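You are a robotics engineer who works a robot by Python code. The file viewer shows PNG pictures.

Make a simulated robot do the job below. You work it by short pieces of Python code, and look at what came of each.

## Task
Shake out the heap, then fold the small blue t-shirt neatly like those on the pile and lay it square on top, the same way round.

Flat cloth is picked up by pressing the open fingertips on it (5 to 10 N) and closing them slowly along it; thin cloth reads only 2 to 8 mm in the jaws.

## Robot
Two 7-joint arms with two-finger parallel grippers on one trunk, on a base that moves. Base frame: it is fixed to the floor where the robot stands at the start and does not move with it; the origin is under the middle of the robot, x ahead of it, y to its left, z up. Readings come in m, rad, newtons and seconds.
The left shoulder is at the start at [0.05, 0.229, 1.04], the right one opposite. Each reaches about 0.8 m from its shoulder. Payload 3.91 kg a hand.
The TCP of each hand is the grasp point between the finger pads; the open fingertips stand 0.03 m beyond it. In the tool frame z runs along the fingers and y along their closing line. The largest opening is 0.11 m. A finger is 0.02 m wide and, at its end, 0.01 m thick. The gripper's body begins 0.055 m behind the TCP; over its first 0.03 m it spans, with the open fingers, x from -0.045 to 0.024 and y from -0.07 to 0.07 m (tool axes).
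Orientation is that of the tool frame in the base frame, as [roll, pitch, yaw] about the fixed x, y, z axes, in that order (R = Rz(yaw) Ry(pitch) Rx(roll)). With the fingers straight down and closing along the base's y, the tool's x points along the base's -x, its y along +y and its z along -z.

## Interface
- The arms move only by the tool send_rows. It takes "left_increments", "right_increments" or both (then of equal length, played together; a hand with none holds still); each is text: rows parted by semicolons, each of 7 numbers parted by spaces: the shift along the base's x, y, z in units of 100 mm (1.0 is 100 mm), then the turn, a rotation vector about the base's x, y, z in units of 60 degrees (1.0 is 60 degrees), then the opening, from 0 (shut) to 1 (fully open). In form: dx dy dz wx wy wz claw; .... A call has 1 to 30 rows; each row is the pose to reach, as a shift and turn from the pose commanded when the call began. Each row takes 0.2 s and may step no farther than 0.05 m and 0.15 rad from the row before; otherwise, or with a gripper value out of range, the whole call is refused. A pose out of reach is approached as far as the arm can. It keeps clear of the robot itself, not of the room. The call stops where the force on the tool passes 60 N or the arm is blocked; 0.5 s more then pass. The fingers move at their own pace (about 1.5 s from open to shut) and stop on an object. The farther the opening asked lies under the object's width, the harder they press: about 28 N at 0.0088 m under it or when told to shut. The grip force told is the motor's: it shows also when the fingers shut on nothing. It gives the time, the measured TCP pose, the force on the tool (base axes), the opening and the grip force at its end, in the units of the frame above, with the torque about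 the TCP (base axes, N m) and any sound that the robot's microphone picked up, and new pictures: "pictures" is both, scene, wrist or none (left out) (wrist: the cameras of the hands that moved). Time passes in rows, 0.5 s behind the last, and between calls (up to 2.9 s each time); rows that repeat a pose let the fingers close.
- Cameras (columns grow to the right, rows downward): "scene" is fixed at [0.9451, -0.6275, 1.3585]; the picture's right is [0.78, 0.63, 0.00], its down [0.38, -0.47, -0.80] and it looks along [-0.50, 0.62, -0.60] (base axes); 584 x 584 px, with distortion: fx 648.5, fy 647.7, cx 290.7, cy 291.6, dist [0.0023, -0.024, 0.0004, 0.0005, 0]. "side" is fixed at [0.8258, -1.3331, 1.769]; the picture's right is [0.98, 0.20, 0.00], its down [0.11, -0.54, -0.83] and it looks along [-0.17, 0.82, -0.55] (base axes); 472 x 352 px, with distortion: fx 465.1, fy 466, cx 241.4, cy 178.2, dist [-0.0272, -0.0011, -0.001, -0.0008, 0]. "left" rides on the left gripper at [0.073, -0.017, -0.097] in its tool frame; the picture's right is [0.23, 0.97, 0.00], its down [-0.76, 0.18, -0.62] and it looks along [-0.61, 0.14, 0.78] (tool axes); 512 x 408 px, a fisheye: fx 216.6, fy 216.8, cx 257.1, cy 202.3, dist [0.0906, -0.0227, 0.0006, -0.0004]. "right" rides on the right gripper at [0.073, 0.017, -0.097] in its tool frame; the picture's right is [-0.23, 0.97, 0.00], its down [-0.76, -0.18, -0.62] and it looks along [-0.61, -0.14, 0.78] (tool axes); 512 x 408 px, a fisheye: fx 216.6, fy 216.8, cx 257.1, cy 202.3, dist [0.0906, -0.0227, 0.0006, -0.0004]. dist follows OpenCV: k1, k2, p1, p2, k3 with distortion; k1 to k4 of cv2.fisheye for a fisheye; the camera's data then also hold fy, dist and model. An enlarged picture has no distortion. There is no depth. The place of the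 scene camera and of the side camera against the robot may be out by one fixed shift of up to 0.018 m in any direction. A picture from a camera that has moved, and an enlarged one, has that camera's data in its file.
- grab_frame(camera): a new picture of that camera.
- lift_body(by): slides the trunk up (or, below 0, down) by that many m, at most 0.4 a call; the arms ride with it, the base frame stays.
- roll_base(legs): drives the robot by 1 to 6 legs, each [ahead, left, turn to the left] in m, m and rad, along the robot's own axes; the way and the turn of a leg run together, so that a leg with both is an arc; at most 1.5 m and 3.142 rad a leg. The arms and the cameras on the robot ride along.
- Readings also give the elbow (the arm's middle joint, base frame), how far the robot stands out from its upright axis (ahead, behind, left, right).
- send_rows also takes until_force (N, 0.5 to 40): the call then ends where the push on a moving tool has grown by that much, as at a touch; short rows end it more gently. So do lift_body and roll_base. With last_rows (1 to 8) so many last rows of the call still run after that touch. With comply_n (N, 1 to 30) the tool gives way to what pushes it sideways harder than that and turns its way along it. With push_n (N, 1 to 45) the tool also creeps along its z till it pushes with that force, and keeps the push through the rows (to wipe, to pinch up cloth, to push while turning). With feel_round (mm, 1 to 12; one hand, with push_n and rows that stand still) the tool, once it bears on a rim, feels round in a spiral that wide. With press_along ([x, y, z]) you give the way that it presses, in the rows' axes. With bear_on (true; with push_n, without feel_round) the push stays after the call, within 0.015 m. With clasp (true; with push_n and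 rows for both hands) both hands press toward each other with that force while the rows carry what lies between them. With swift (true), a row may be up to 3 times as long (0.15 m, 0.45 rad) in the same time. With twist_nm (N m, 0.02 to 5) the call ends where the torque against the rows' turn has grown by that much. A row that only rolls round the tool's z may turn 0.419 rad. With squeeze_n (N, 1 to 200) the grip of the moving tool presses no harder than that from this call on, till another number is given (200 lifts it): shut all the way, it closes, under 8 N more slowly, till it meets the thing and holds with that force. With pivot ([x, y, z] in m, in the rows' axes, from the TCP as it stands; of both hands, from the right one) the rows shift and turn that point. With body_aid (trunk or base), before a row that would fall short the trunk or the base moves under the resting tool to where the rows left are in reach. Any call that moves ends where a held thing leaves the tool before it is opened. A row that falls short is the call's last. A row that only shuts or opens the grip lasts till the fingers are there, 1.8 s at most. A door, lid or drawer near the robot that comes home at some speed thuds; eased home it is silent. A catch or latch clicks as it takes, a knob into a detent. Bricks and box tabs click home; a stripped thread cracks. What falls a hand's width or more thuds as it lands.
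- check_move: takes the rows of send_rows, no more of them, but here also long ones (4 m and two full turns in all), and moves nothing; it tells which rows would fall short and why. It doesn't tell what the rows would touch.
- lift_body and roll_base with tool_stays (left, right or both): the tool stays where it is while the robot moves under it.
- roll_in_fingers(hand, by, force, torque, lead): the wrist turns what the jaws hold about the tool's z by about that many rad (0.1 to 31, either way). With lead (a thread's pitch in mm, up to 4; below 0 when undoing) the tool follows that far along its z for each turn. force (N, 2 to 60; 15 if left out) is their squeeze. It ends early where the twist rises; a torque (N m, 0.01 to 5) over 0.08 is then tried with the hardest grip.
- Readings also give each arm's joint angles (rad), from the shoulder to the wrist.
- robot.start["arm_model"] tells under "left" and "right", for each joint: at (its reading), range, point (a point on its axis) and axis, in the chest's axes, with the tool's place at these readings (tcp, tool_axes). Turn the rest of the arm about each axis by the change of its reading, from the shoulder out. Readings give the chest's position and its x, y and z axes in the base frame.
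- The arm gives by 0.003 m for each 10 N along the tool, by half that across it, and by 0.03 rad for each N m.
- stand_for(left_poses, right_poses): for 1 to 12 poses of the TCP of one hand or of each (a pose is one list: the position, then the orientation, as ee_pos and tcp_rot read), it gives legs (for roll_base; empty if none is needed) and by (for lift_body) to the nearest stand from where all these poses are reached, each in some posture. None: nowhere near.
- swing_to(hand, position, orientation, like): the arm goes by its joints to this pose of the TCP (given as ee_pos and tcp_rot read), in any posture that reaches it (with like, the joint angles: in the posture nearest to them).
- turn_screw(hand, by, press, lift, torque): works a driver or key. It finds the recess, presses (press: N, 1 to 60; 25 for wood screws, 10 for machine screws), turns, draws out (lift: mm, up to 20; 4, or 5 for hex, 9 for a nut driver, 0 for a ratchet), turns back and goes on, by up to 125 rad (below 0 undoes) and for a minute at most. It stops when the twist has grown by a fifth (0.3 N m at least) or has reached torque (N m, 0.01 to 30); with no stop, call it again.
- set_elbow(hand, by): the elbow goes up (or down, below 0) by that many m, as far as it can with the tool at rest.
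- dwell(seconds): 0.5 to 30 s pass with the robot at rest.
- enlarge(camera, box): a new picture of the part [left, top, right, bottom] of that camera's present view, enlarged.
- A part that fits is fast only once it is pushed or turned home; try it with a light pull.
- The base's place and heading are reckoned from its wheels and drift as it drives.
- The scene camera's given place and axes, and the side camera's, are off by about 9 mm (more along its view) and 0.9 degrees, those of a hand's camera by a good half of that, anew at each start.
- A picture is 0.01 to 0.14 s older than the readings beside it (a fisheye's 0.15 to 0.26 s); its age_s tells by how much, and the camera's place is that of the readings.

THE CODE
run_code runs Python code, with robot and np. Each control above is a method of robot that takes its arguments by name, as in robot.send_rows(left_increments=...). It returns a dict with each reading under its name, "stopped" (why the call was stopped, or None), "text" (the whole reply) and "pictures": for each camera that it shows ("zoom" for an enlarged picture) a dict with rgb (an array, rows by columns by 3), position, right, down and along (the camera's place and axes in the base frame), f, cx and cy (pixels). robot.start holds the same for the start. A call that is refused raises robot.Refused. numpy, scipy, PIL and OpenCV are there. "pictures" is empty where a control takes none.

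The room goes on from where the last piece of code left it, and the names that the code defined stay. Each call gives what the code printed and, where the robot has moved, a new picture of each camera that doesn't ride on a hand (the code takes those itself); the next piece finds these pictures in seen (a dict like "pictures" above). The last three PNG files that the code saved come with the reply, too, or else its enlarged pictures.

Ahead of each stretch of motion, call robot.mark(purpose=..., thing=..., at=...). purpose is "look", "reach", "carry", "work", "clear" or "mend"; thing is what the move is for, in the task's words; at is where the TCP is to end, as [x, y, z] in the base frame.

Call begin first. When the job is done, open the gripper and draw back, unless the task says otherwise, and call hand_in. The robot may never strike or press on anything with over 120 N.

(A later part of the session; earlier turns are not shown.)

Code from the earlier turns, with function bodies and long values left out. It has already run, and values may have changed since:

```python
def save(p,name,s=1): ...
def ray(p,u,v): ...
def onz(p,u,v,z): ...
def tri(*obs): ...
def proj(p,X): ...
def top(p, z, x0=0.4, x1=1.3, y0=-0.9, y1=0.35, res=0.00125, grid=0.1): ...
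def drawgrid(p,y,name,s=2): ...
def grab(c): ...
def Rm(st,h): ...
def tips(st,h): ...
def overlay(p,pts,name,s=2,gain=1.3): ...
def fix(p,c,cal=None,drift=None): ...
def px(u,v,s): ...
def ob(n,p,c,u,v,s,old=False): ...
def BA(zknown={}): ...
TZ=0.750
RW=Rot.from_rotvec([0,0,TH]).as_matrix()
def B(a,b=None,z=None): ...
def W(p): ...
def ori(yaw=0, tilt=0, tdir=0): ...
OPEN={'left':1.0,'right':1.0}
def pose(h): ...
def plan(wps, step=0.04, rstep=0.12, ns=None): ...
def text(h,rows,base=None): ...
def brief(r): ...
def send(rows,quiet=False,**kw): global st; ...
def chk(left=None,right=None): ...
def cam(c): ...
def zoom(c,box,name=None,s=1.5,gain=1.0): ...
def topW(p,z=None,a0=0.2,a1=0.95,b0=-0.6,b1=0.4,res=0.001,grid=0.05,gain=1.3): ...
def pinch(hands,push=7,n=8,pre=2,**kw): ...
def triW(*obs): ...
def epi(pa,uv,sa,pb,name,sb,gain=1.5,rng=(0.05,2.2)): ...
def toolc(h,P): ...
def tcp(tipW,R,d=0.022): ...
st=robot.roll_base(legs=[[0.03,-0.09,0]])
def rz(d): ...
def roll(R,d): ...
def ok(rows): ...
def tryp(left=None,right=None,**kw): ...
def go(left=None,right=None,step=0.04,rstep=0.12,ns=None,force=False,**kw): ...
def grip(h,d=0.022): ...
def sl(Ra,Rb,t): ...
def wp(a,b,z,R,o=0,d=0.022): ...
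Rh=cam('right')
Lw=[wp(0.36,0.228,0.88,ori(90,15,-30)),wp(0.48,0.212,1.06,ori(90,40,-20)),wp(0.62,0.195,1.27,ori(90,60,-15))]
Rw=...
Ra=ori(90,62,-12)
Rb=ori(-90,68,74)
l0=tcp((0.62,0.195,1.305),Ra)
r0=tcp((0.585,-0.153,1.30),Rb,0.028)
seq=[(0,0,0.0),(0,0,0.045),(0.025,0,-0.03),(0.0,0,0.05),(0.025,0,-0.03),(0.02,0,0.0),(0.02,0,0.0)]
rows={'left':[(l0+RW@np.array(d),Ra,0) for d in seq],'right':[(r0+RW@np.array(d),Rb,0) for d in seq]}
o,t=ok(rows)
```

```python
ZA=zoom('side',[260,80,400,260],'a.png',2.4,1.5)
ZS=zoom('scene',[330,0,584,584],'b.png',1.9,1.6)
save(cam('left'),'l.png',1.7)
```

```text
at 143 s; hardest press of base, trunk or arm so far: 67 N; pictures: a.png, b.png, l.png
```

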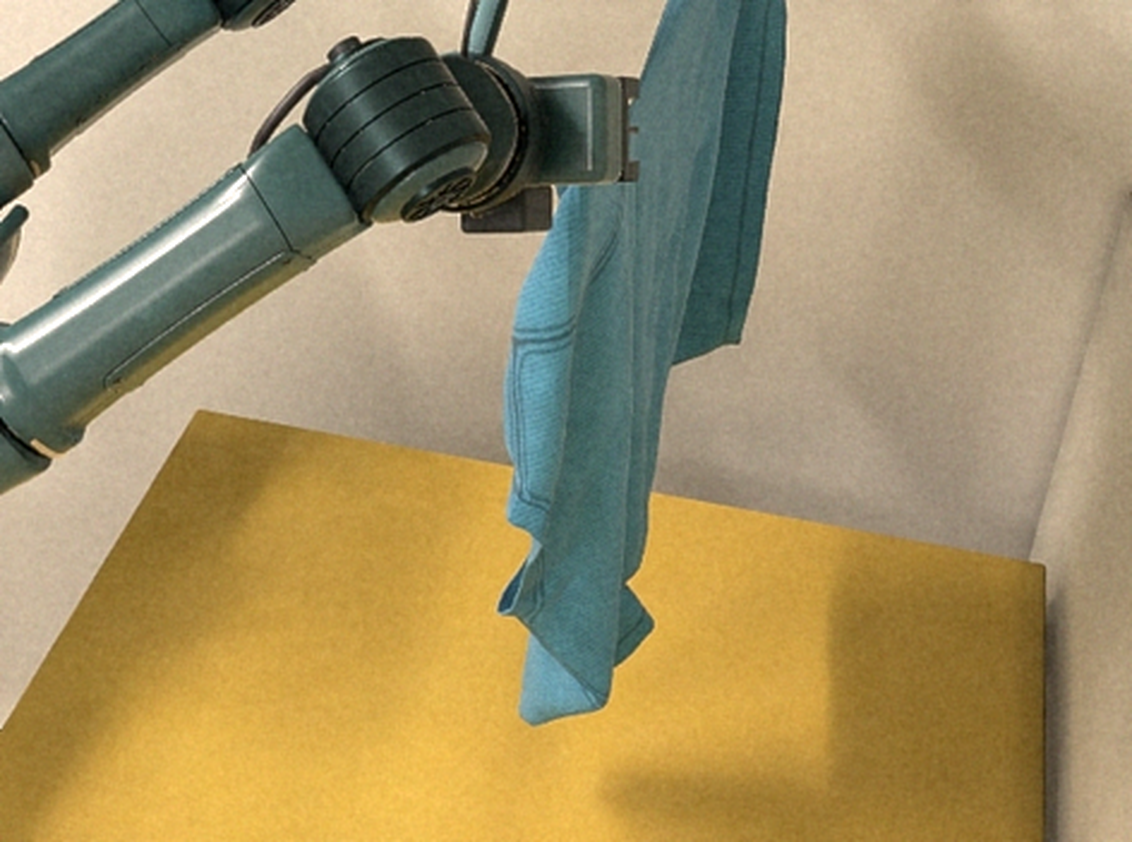

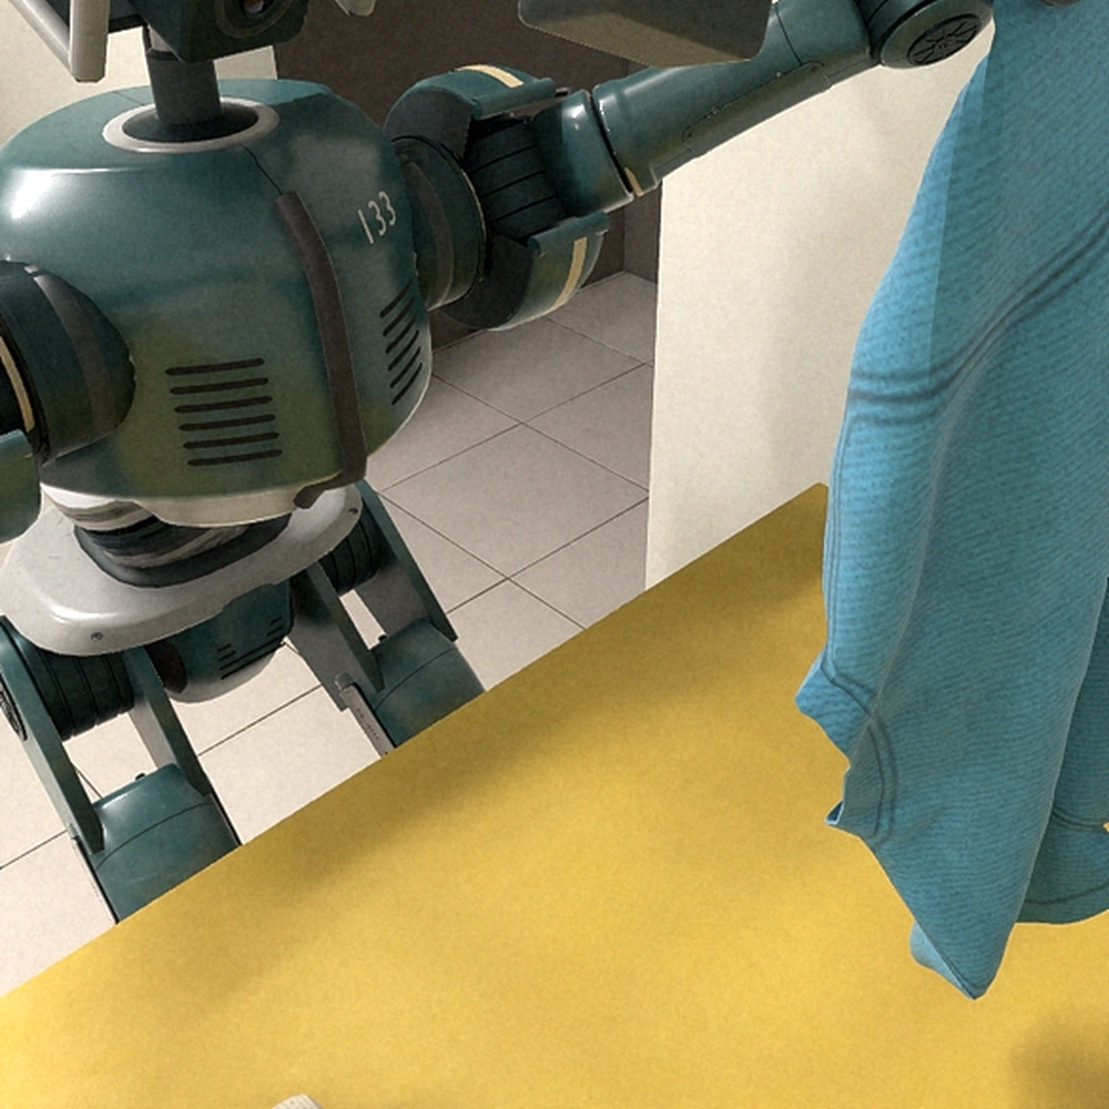

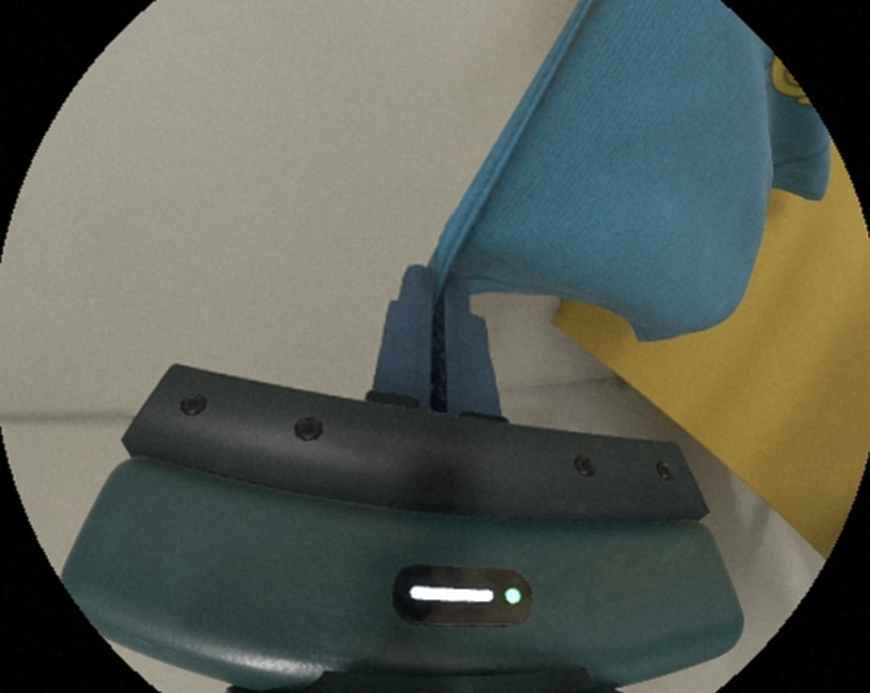

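```python
Rf=np.array([0.215,-0.105]);Lf=np.array([0.315,0.228]);dd=np.array([0.957,-0.29])
sh=[(0.47,0.51,ori(100,68,-12),ori(-85,68,62)),(0.41,0.42,ori(100,60,-12),ori(-78,62,66)),(0.23,0.275,ori(100,38,-18),ori(-60,48,80)),(0.095,0.16,ori(98,15,-30),ori(-45,30,100))]
Lw=[wp(*(Lf+s*dd),TZ+h,Ra) for s,h,Ra,Rb in sh];Rw=[wp(*(Rf+s*dd),TZ+h,Rb,0,0.028) for s,h,Ra,Rb in sh]
Lw.append(wp(0.318,0.228,0.792,ori(92,5,-70)));Rw.append(wp(0.262,-0.105,0.835,ori(-40,20,120),0,0.028))
print(tryp(Lw,Rw,step=0.03)[1])
robot.mark(purpose='work',thing='lay the t-shirt flat, face down',at=Rw[-1][0].tolist())
go(left=Lw,right=Rw,step=0.03)
ZT=zoom('side',[215,170,375,295],'a.png',2.2,1.5)
save(topW(ZT,0.757,0.2,0.8,-0.3,0.35,0.0006),'b.png')
save(cam('right'),'r.png',2)
```

```text
every row is in reach
t=150.7 stopped=None
 left W[0.3174 0.2294 0.814 ] gap 0.0025 grip 28.4 F[-0.2, -0.8, -0.5] elbowW[0.09 0.45 1.04] q[ 1.45  1.61 -1.6   2.42 -1.64  1.39 -0.72]
 right W[ 0.2661 -0.1142  0.8606] gap 0.0027 grip 12.3 F[-0.5, 0.7, -0.5] elbowW[ 0.35 -0.45  1.13] q[ 1.92  0.5  -1.88  2.39 -1.34  0.93 -0.68]
 chest [ 0.033 -0.09   1.038]
left joints allow a turn about the tool's z of: [2.269, -3.665]
right joints allow a turn about the tool's z of: [5.585, -2.269]
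hardest press of base, trunk or arm so far: 67 N
stops so far: 1
at 151 s; hardest press of base, trunk or arm so far: 67 N; pictures: scene, side, a.png, b.png, r.png
```

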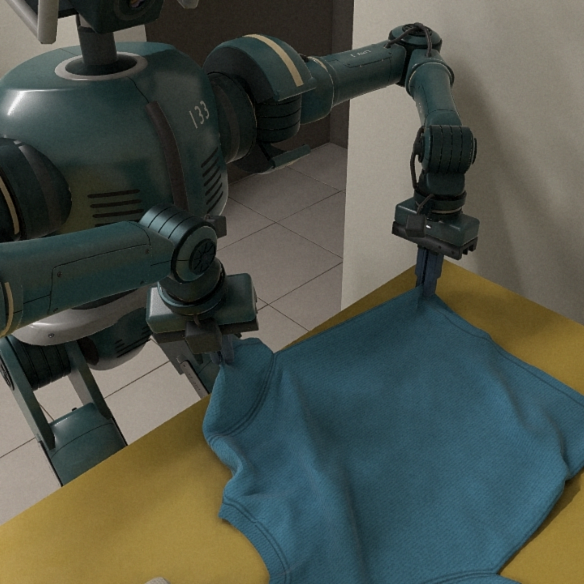

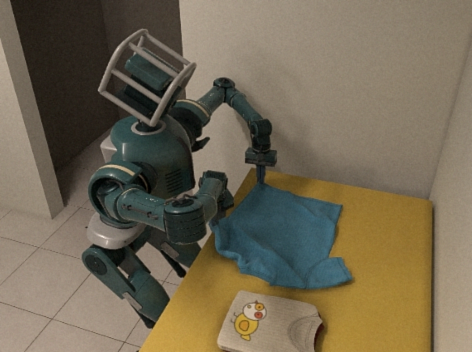

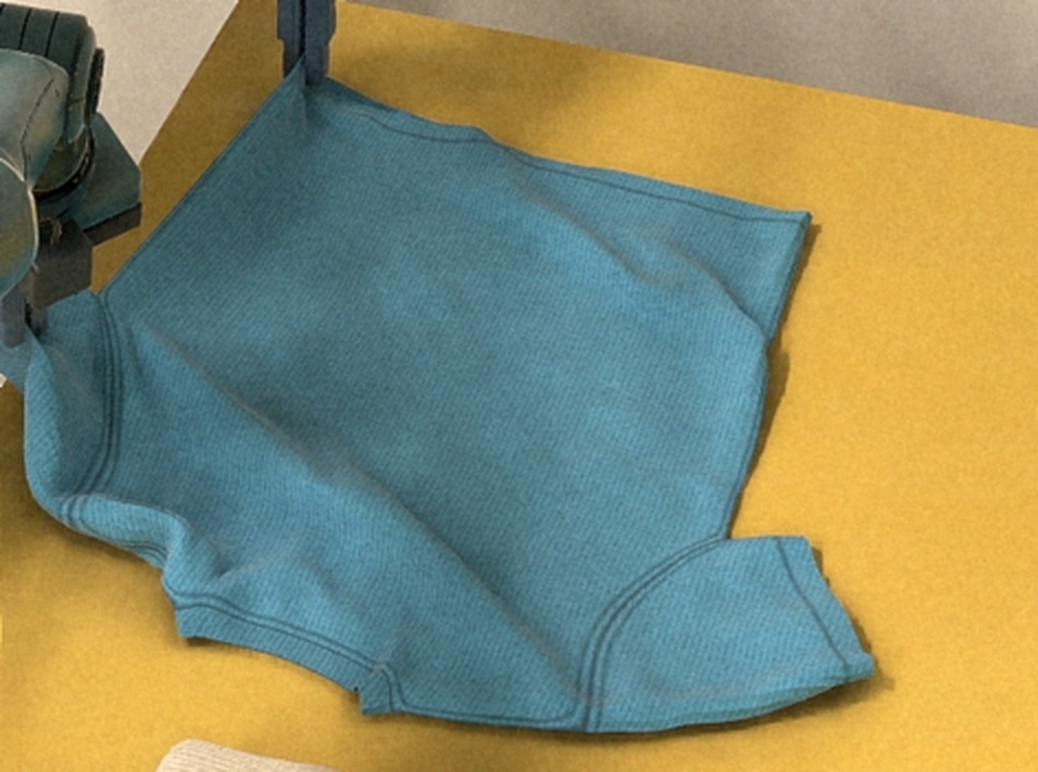

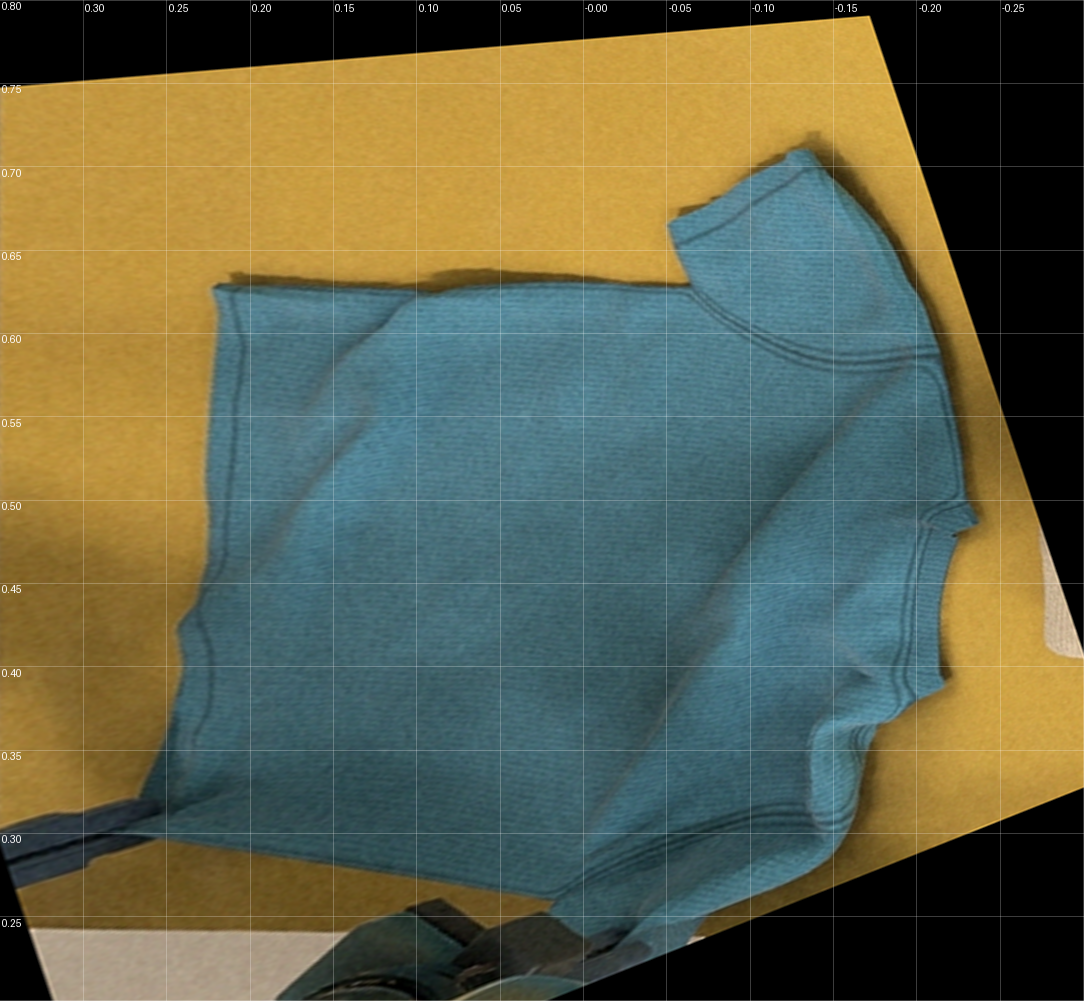

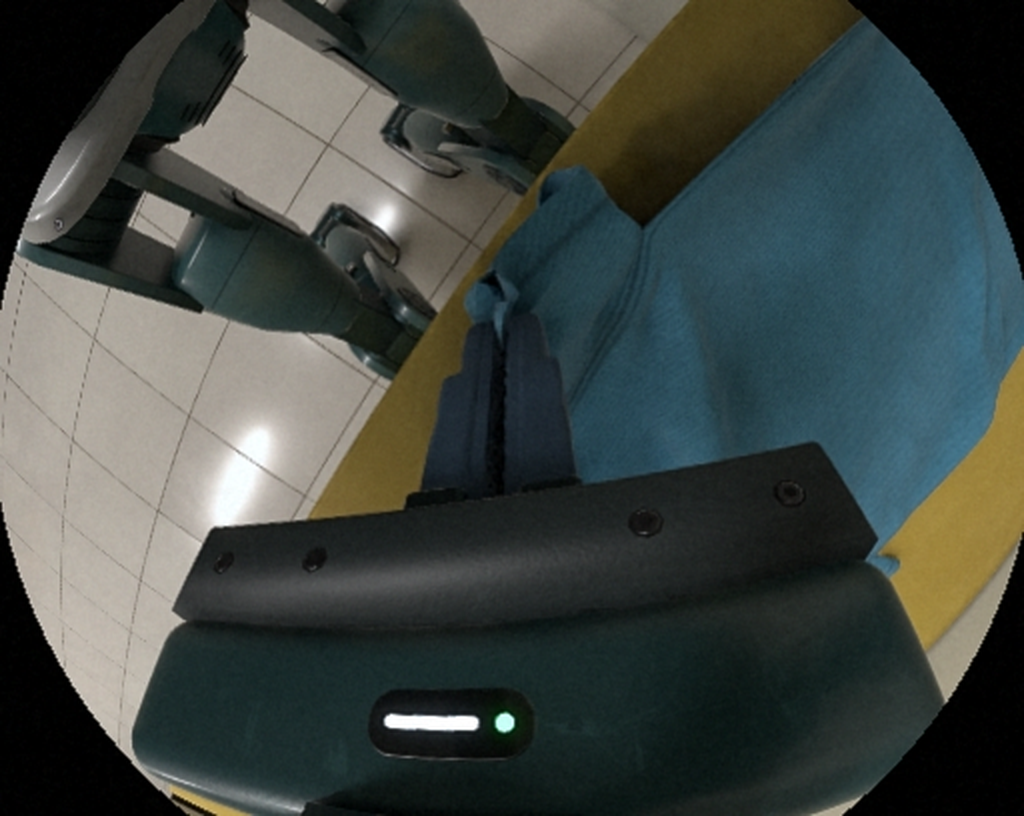

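```python
Rw=[wp(0.305,-0.100,0.883,ori(-70,28,105),0,0.028),wp(0.395,-0.098,0.880,ori(-105,34,108),0,0.028),wp(0.456,-0.098,0.828,ori(-135,38,128),0,0.028),wp(0.478,-0.098,0.786,ori(-148,38,138),0,0.028)]
Lw=[wp(0.343,0.228,0.81,ori(90,8,180)),wp(0.383,0.227,0.81,ori(90,20,180)),wp(0.408,0.227,0.794,ori(90,32,180)),wp(0.42,0.227,0.777,ori(90,40,180))]
robot.mark(purpose='work',thing='fold the near side and sleeve of the t-shirt',at=Rw[-1][0].tolist())
go(left=Lw,right=Rw,step=0.02,rstep=0.13)
ZT=zoom('side',[215,170,375,295],'a.png',2.2,1.5)
save(topW(ZT,0.757,0.2,0.8,-0.3,0.35,0.0006),'b.png')
save(cam('right'),'r.png',2)
```

```text
t=155.3 stopped=None
 left W[0.4341 0.227  0.7939] gap 0.0025 grip 28.3 F[0.2, -0.3, -0.4] elbowW[0.3  0.36 1.02] q[ 1.52  0.86 -1.81  1.4  -1.2   1.9  -1.01]
 right W[ 0.4913 -0.1086  0.809 ] gap 0.0027 grip 11.8 F[-1.1, 0.6, -0.4] elbowW[ 0.38 -0.39  1.06] q[ 1.66  0.3  -1.99  1.24 -0.66  1.28  0.1 ]
 chest [ 0.033 -0.09   1.038]
left joints allow a turn about the tool's z of: [1.92, -4.189]
right joints allow a turn about the tool's z of: [3.142, -3.316]
hardest press of base, trunk or arm so far: 67 N
stops so far: 1
at 156 s; hardest press of base, trunk or arm so far: 67 N; pictures: scene, side, a.png, b.png, r.png
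```

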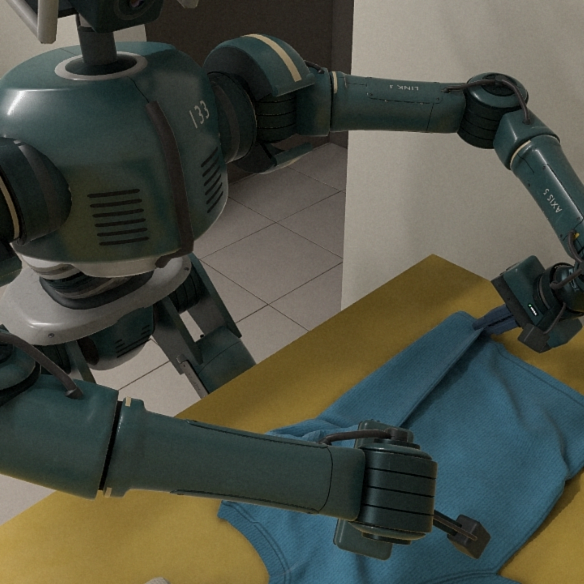

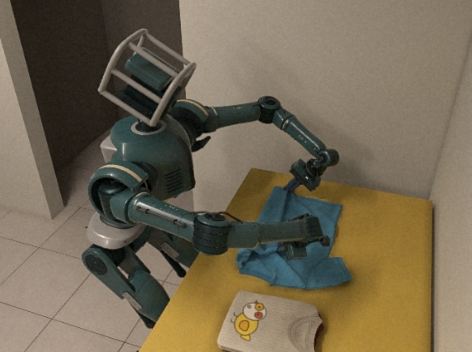

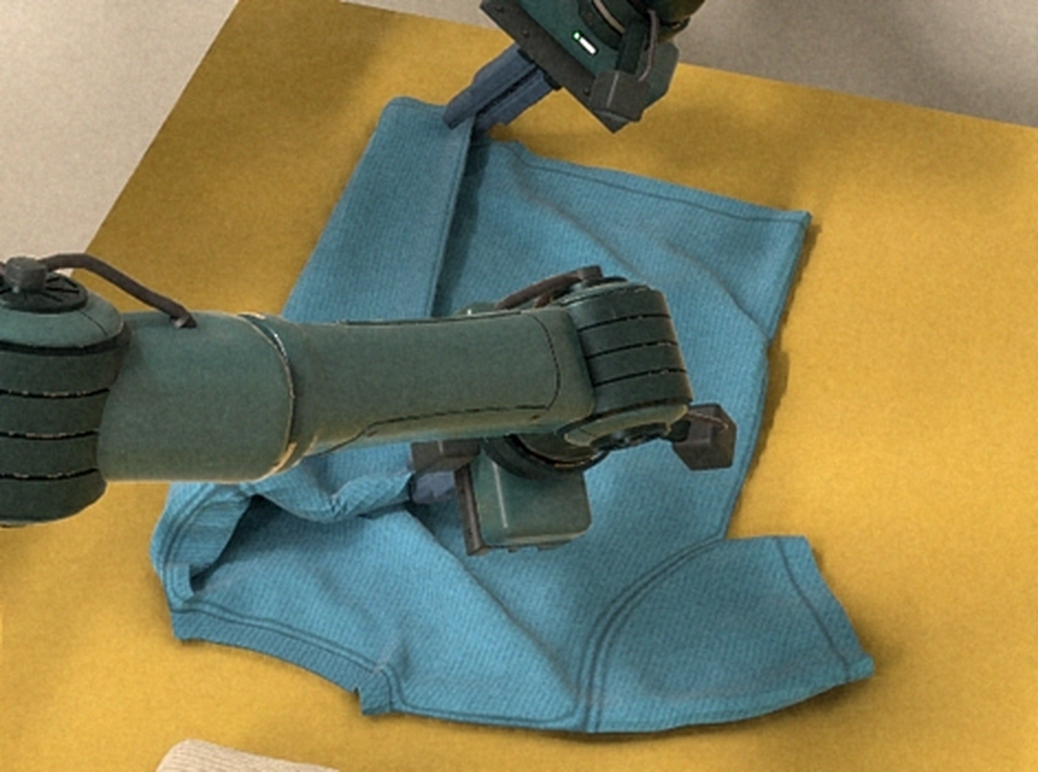

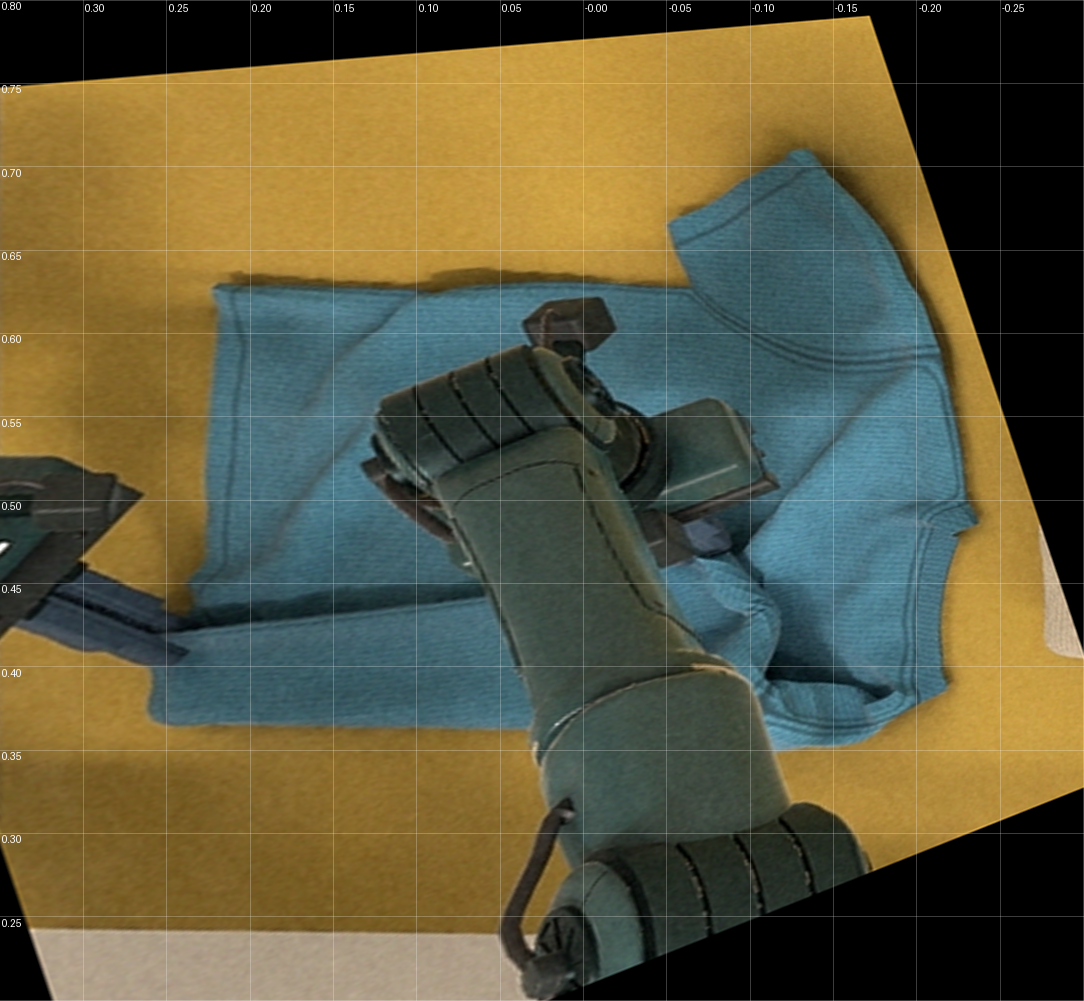

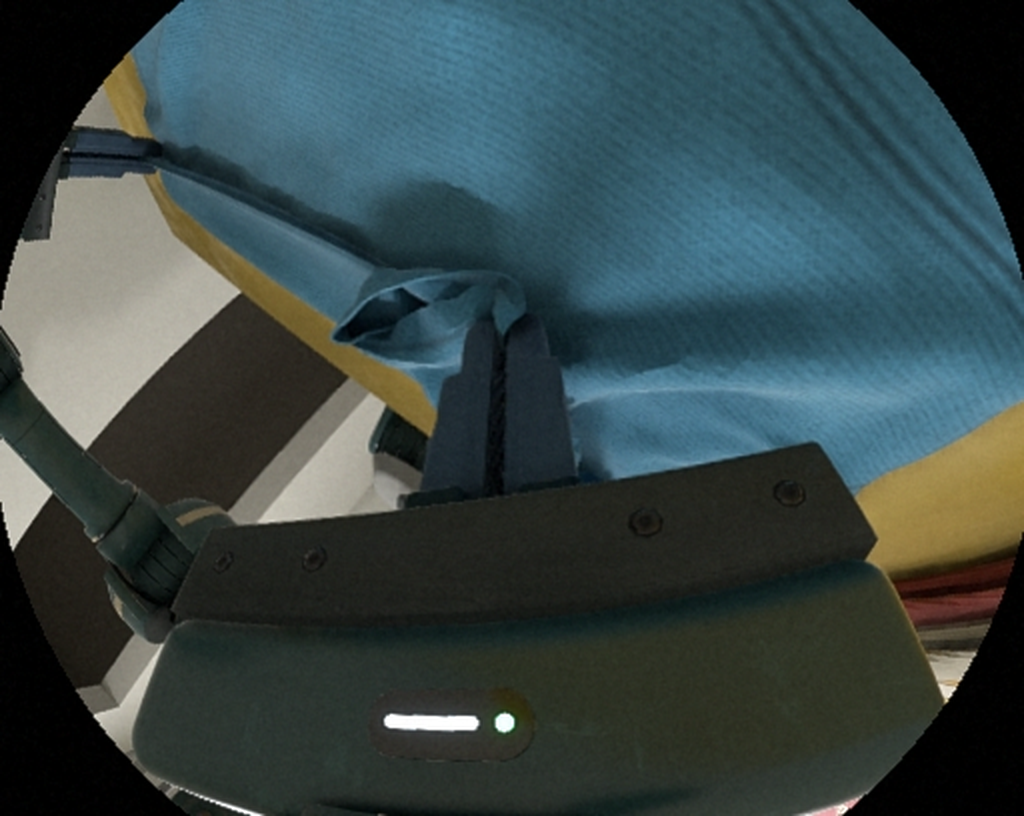

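```python
def release(h,o=0.16,back=0.035,up=0.004):
    p,R=pose(h);y=R[:,1]*np.sign(R[2,1])
    k=abs(R[2,1])
    p1=p+y*(o*0.055)*min(1,k*2)
    return [(p1,R,o),(p1-R[:,2]*back+[0,0,up],R,o+0.06)]
Lw=release('left')+[(B(0.50,0.215,0.87),ori(90,15,180),.4),(B(0.57,0.20,0.90),ori(90),.42)]
Rw=release('right')+[(B(0.56,-0.135,0.88),ori(-140,15,130),.4),(B(0.63,-0.15,0.90),ori(-135,5,45),.42)]
robot.mark(purpose='reach',thing='far side of the t-shirt',at=B(0.69,-0.145,0.79).tolist())
go(left=Lw,right=Rw,step=0.03)
st=robot.roll_base(legs=[[0.05,0,0]]);brief(st)
ZT=zoom('side',[215,170,375,295],'a.png',2.2,1.5)
ZS=zoom('scene',[190,280,584,584],'b.png',2,1.6)
save(topW(ZS,0.757,0.25,0.7,-0.3,0.35,0.0006),'c.png')
```

```text
t=158.2 stopped=None
 left W[0.5705 0.2001 0.8999] gap 0.0475 grip 0.1 F[-0.2, -0.1, -0.2] elbowW[0.31 0.35 1.1 ] q[ 1.86  0.8  -1.86  1.4  -1.36  1.53 -1.  ]
 right W[ 0.6291 -0.1505  0.8996] gap 0.0445 grip 0.1 F[-0.6, 0.1, 0.2] elbowW[ 0.38 -0.34  1.13] q[ 1.9   0.12 -2.09  0.96 -1.02  1.31 -0.09]
 chest [ 0.033 -0.09   1.038]
left joints allow a turn about the tool's z of: [1.92, -4.014]
right joints allow a turn about the tool's z of: [3.142, -2.967]
hardest press of base, trunk or arm so far: 67 N
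stops so far: 1
t=159.4 stopped=None
 left W[0.62   0.2    0.8998] gap 0.0475 grip 0.0 F[0.2, 0.0, 0.1] elbowW[0.36 0.35 1.1 ] q[ 1.86  0.8  -1.86  1.4  -1.36  1.53 -1.  ]
 right W[ 0.6793 -0.1505  0.8994] gap 0.0445 grip 0.1 F[-0.1, 0.3, 0.3] elbowW[ 0.43 -0.34  1.13] q[ 1.9   0.12 -2.08  0.96 -1.02  1.31 -0.09]
 chest [ 0.083 -0.09   1.038]
hardest press of base, trunk or arm so far: 67 N
stops so far: 1
at 159 s; hardest press of base, trunk or arm so far: 67 N; pictures: scene, side, a.png, b.png, c.png
```

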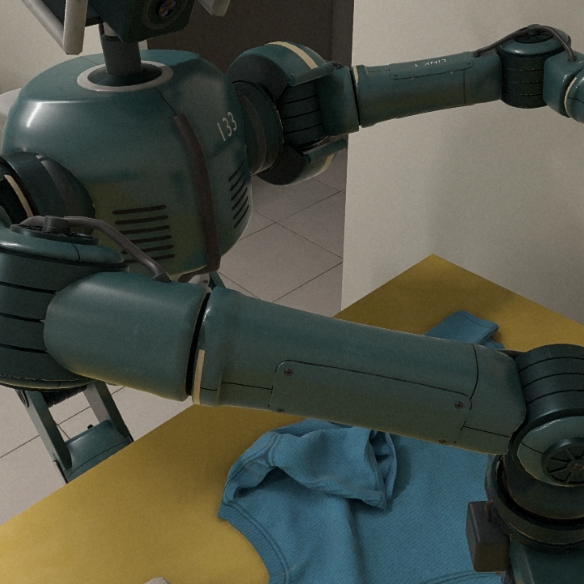

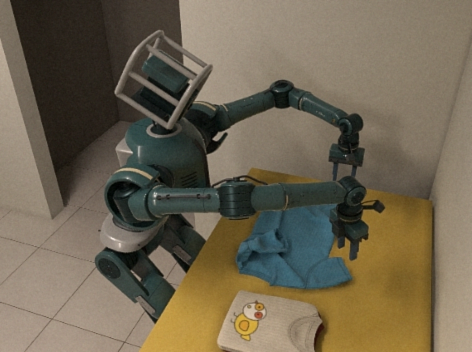

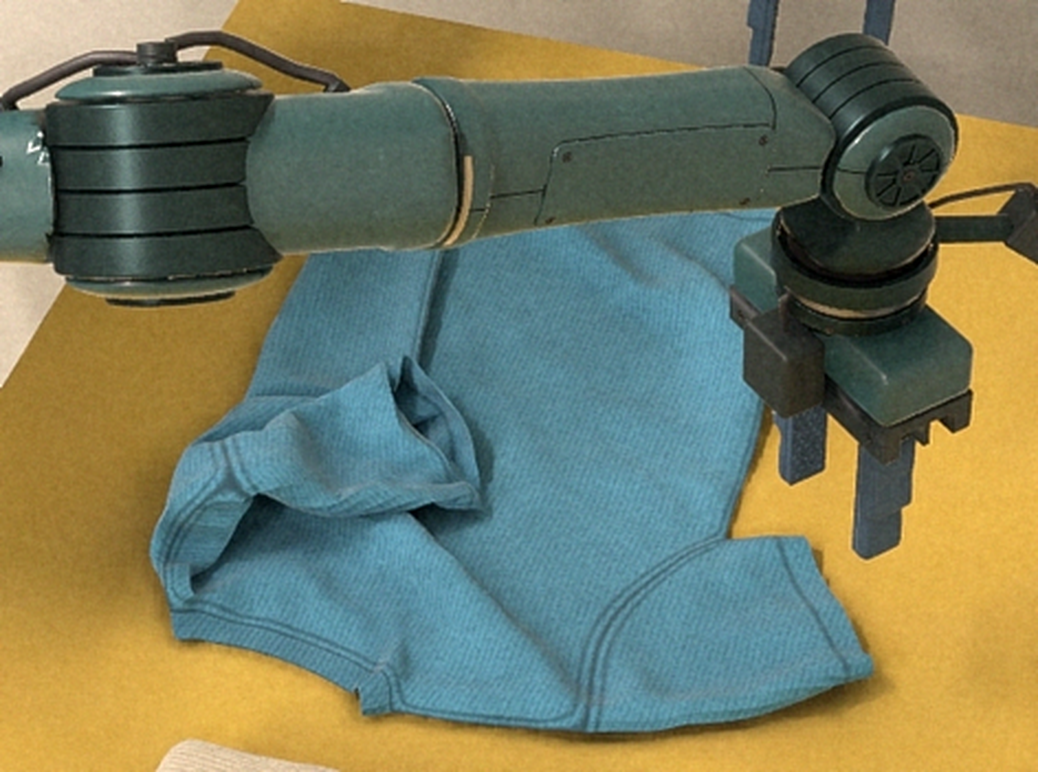

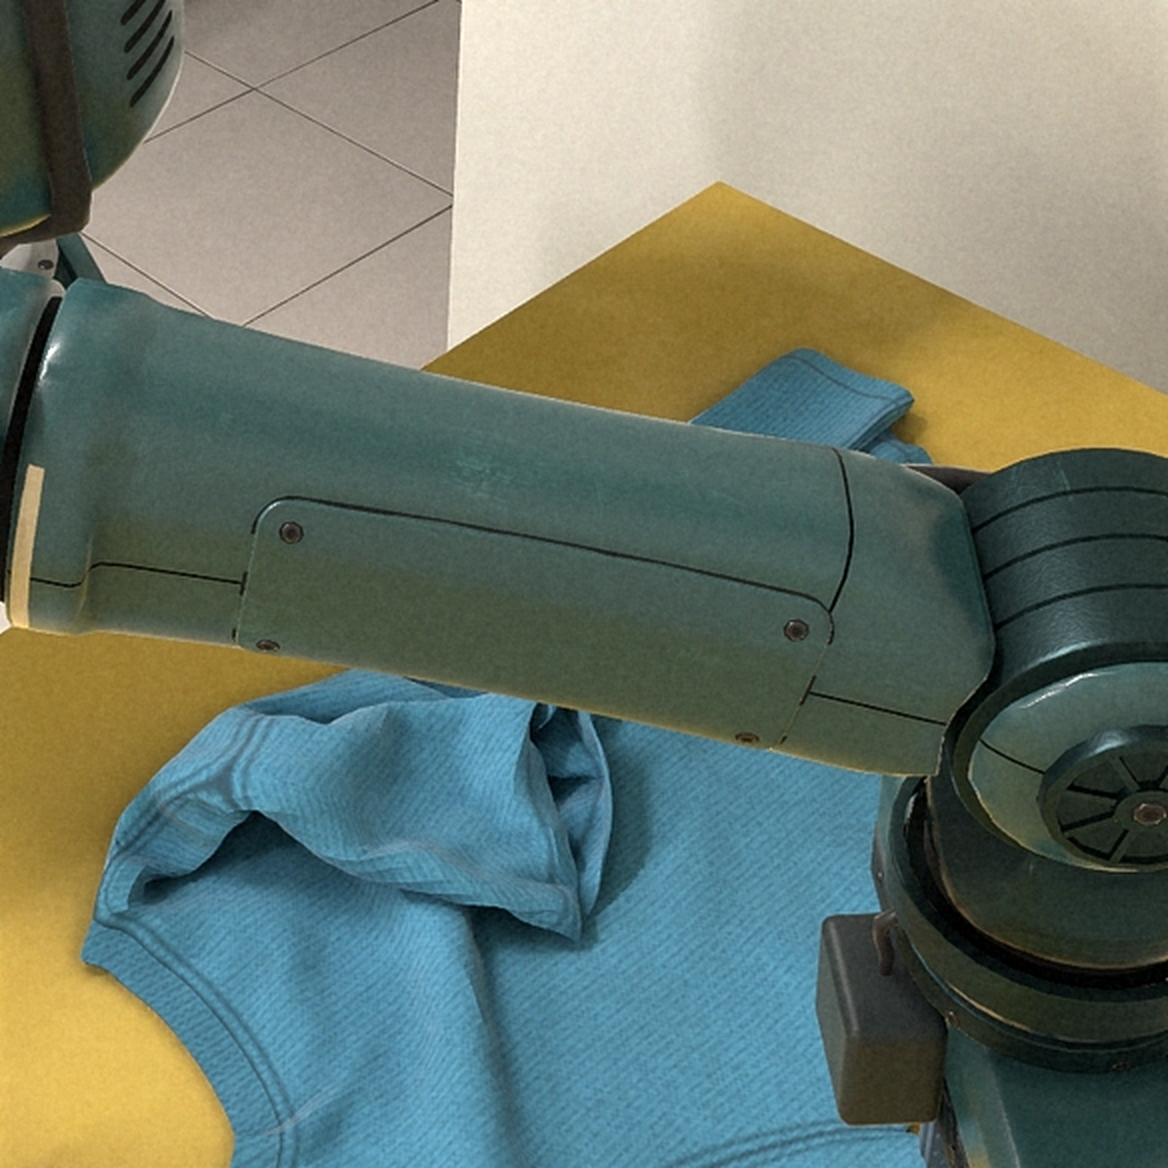

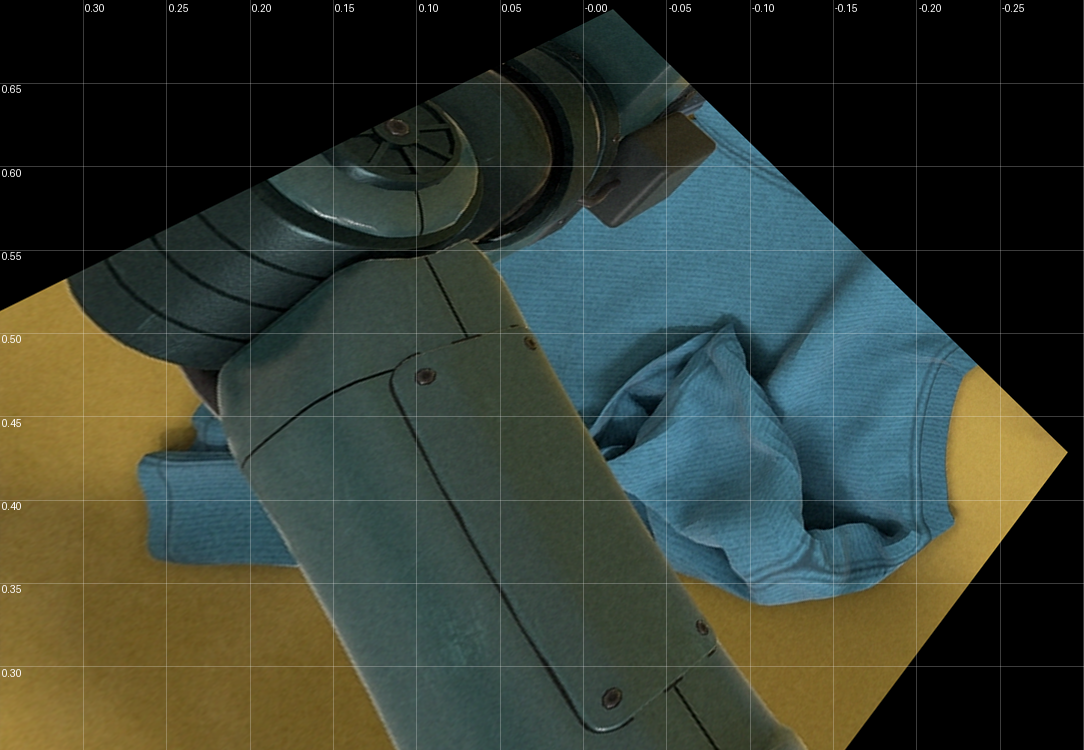

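```python
print('T',triW((ZT,222,442,2.2),(ZS,240,760,2)))
print('cuff top',triW((ZT,484,505,2.2),(ZS,580,940,2)))
print('cuff peak',triW((ZT,385,362,2.2),(ZS,533,700,2)))
print('neck',triW((ZT,175,637,2.2),(ZS,82,960,2)))
print('roll',triW((ZT,258,495,2.2),(ZS,255,812,2)))
ZR=zoom('right',[100,0,420,260],'a.png',2,1.5)
ZL=zoom('left',[120,0,400,260],'b.png',2,1.5)
```

```text
T (array([ 0.3914, -0.1485,  0.8182]), [0.0066, 0.0066])
cuff top (array([ 0.5108, -0.0952,  0.7707]), [0.0014, 0.0014])
cuff peak (array([ 0.445 , -0.0472,  0.8069]), [0.0027, 0.0027])
neck (array([ 0.3894, -0.2239,  0.7627]), [0.0011, 0.0011])
roll (array([ 0.4092, -0.1565,  0.8024]), [0.0004, 0.0004])
at 159 s; hardest press of base, trunk or arm so far: 67 N; pictures: a.png, b.png
```

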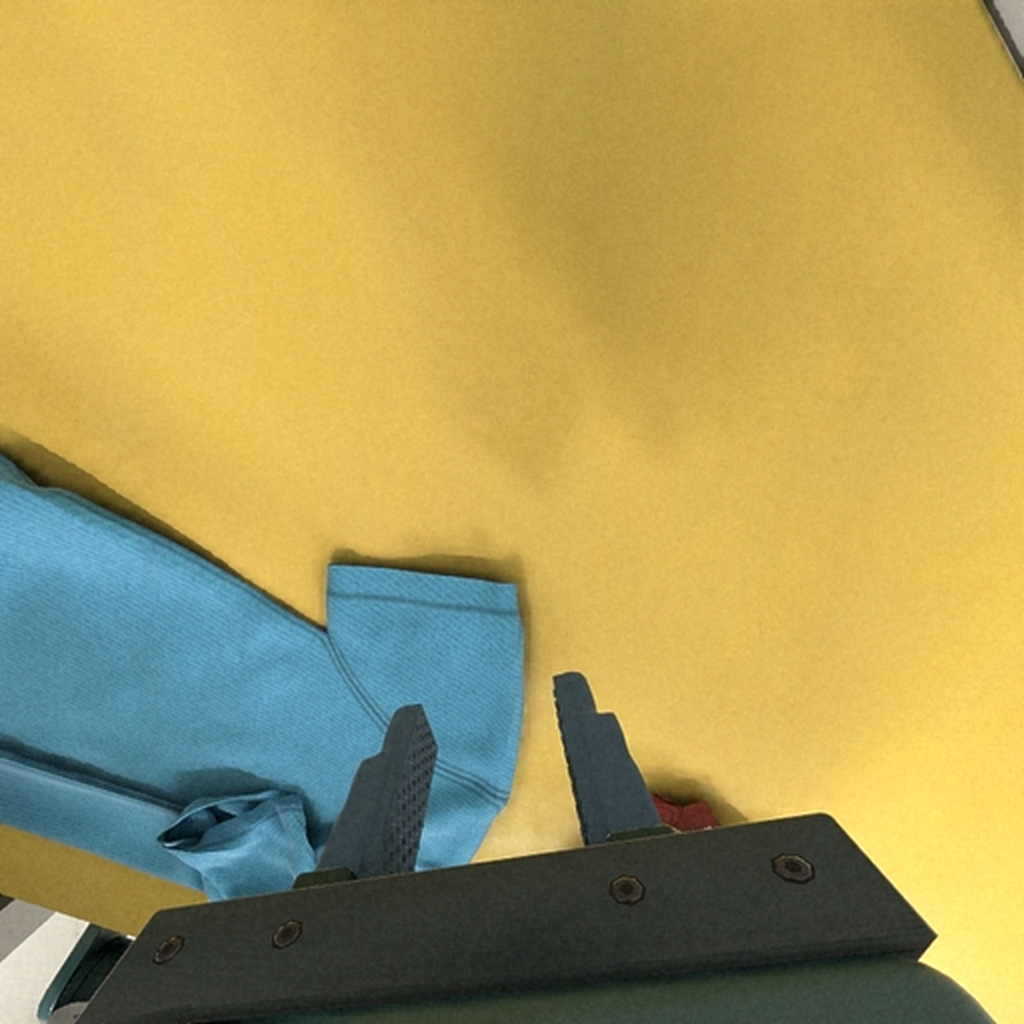

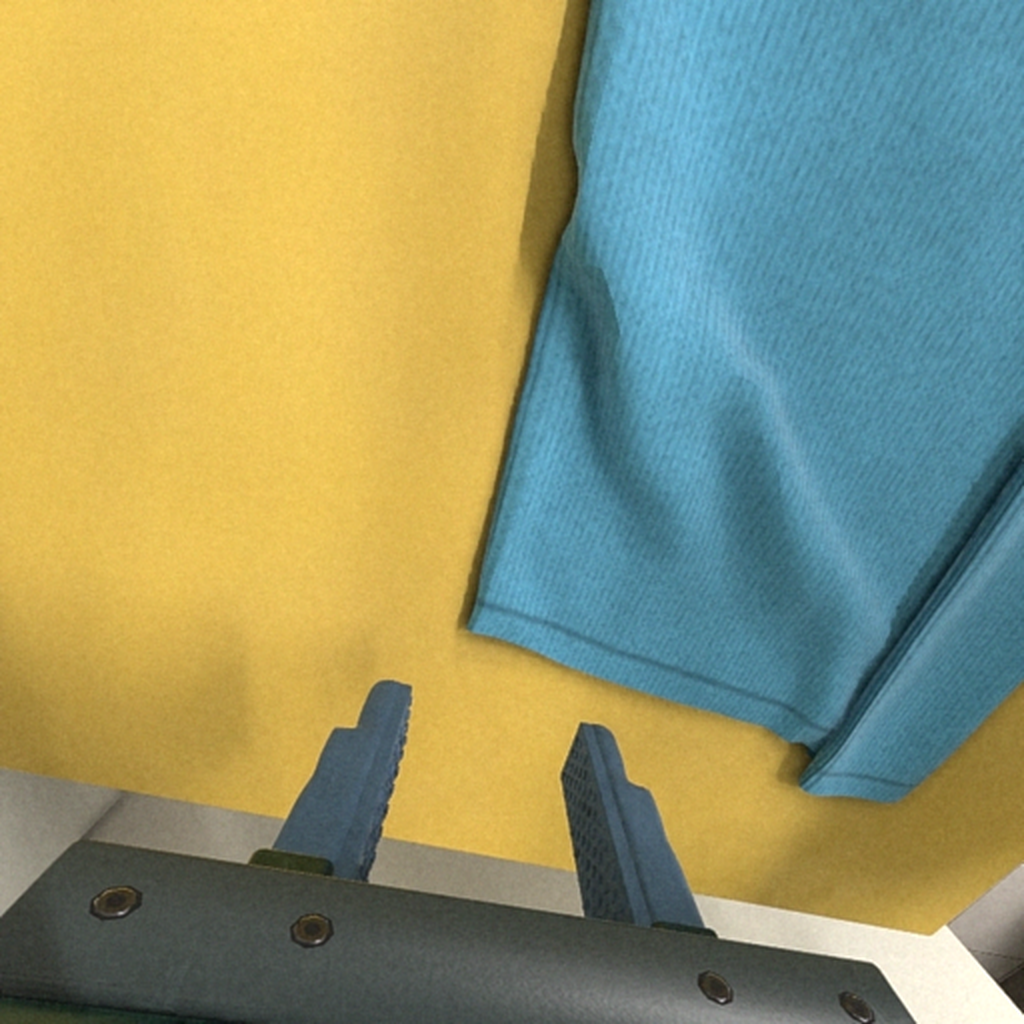

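```python
print('hem corner',triW((ZL,468,628,2),(zoom('side',[215,170,375,295]),810,213,2.2)),W(onz(ZL,*px(468,628,2),0.757)))
print('side pts',[W(onz(ZL,*px(u,v,2),0.757)).round(3) for u,v in[(490,520),(520,370),(590,20)]])
print('hem pts',[W(onz(ZL,*px(u,v,2),0.757)).round(3) for u,v in[(600,678),(790,742),(900,801),(805,790)]])
print('cuff top',triW((ZR,517,584,2),(ZT,873,668,2.2)))
print('underarm',triW((ZR,330,565,2),(ZT,806,537,2.2)))
print('armpit',triW((ZR,328,630,2),(ZT,725,539,2.2)))
print('tip',triW((ZR,503,803,2),(ZT,590,730,2.2)))
save(topW(ZR,0.762,0.55,0.78,-0.26,0.0,0.0003,grid=0.02),'a.png')
```

```text
hem corner (array([0.6305, 0.2083, 0.7668]), [0.0009, 0.0009]) [0.63109838 0.21175696 0.757     ]
side pts [array([0.631, 0.165, 0.757]), array([0.631, 0.115, 0.757]), array([0.631, 0.04 , 0.757])]
hem pts [array([0.56 , 0.221, 0.757]), array([0.443, 0.233, 0.757]), array([0.353, 0.255, 0.757]), array([0.415, 0.261, 0.757])]
cuff top (array([ 0.7091, -0.1421,  0.769 ]), [0.0013, 0.0013])
underarm (array([ 0.6646, -0.0552,  0.763 ]), [0.0025, 0.0025])
armpit (array([ 0.6272, -0.0638,  0.7567]), [0.001, 0.001])
tip (array([ 0.586 , -0.216 ,  0.7654]), [0.0056, 0.0056])
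at 159 s; hardest press of base, trunk or arm so far: 67 N; pictures: a.png
```

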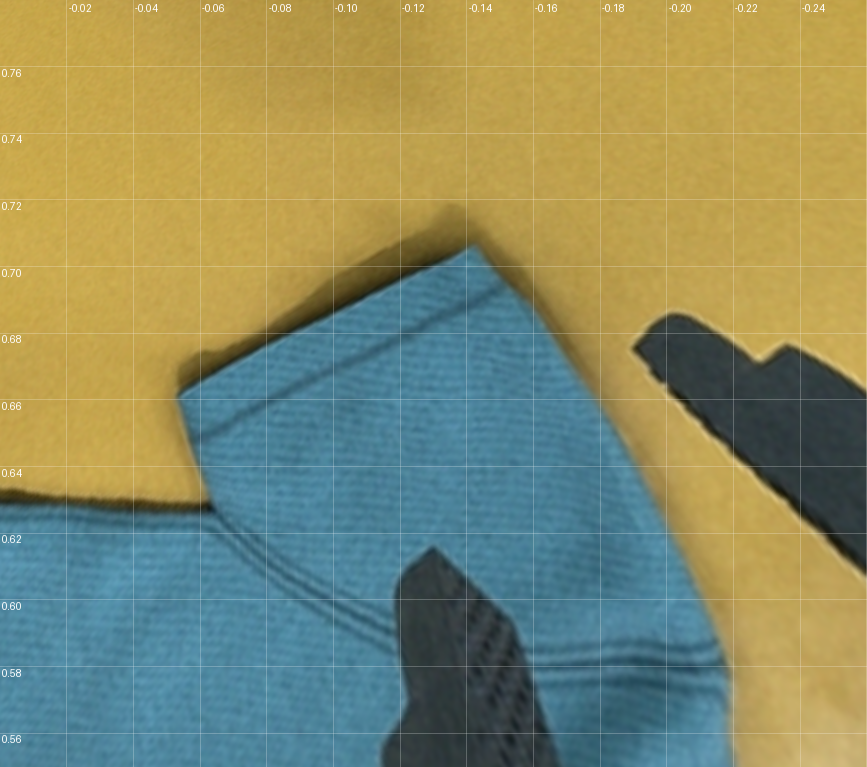

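```python
def pinchB(spec,push=5,n=6,pre=3,keep=1.0):
    # spec: hand -> unit vector (table frame) from the outer finger to the inner one, which stays put
    rows={}
    for h,v in spec.items():
        p,R=pose(h);o=OPEN[h];v=RW@np.array([*v,0.][:3]);y=R[:,1]*np.sign(R[:,1]@v);half=(o*0.11-0.004)/2*keep
        rows[h]=[(p,R,o)]*pre+[(p+y*half*(i+1)/n,R,o*(1-(i+1)/n)) for i in range(n)]+[(p+y*half,R,0)]*2
    return send(rows,push_n=push)
gl=(0.624,0.188);gr=(0.680,-0.1565);RlP=ori(90);RrP=ori(-142)
go(left=[(B(*gl,0.83),RlP,.39),(B(*gl,0.794),RlP,.39)],right=[(B(*gr,0.83),RrP,.39),(B(*gr,0.794),RrP,.39)],step=0.03,quiet=True)
pinchB({'left':(-1,0),'right':(-0.616,0.788)},push=5,keep=0.7)
ZR=zoom('right',[170,70,350,250],'a.png',1.6,1.5)
ZL=zoom('left',[170,70,350,250],'b.png',1.6,1.5)
ZT=zoom('side',[290,185,375,295],'c.png',2.2,1.5)
```

```text
t=163.2 stopped=None
 left W[0.6113 0.1878 0.7908] gap 0.0032 grip 21.2 F[1.1, -0.2, 5.3] elbowW[0.37 0.35 1.05] q[ 1.66  0.79 -1.89  1.45 -1.47  1.32 -0.94]
 right W[ 0.6714 -0.145   0.7891] gap 0.0032 grip 20.2 F[0.8, -0.8, 4.8] elbowW[ 0.44 -0.32  1.07] q[ 1.7   0.04 -2.15  0.87 -1.07  1.24  0.04]
 chest [ 0.082 -0.09   1.038]
left joints allow a turn about the tool's z of: [1.92, -3.84]
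right joints allow a turn about the tool's z of: [2.967, -2.967]
hardest press of base, trunk or arm so far: 67 N
stops so far: 1
at 163 s; hardest press of base, trunk or arm so far: 67 N; pictures: scene, side, a.png, b.png, c.png
```

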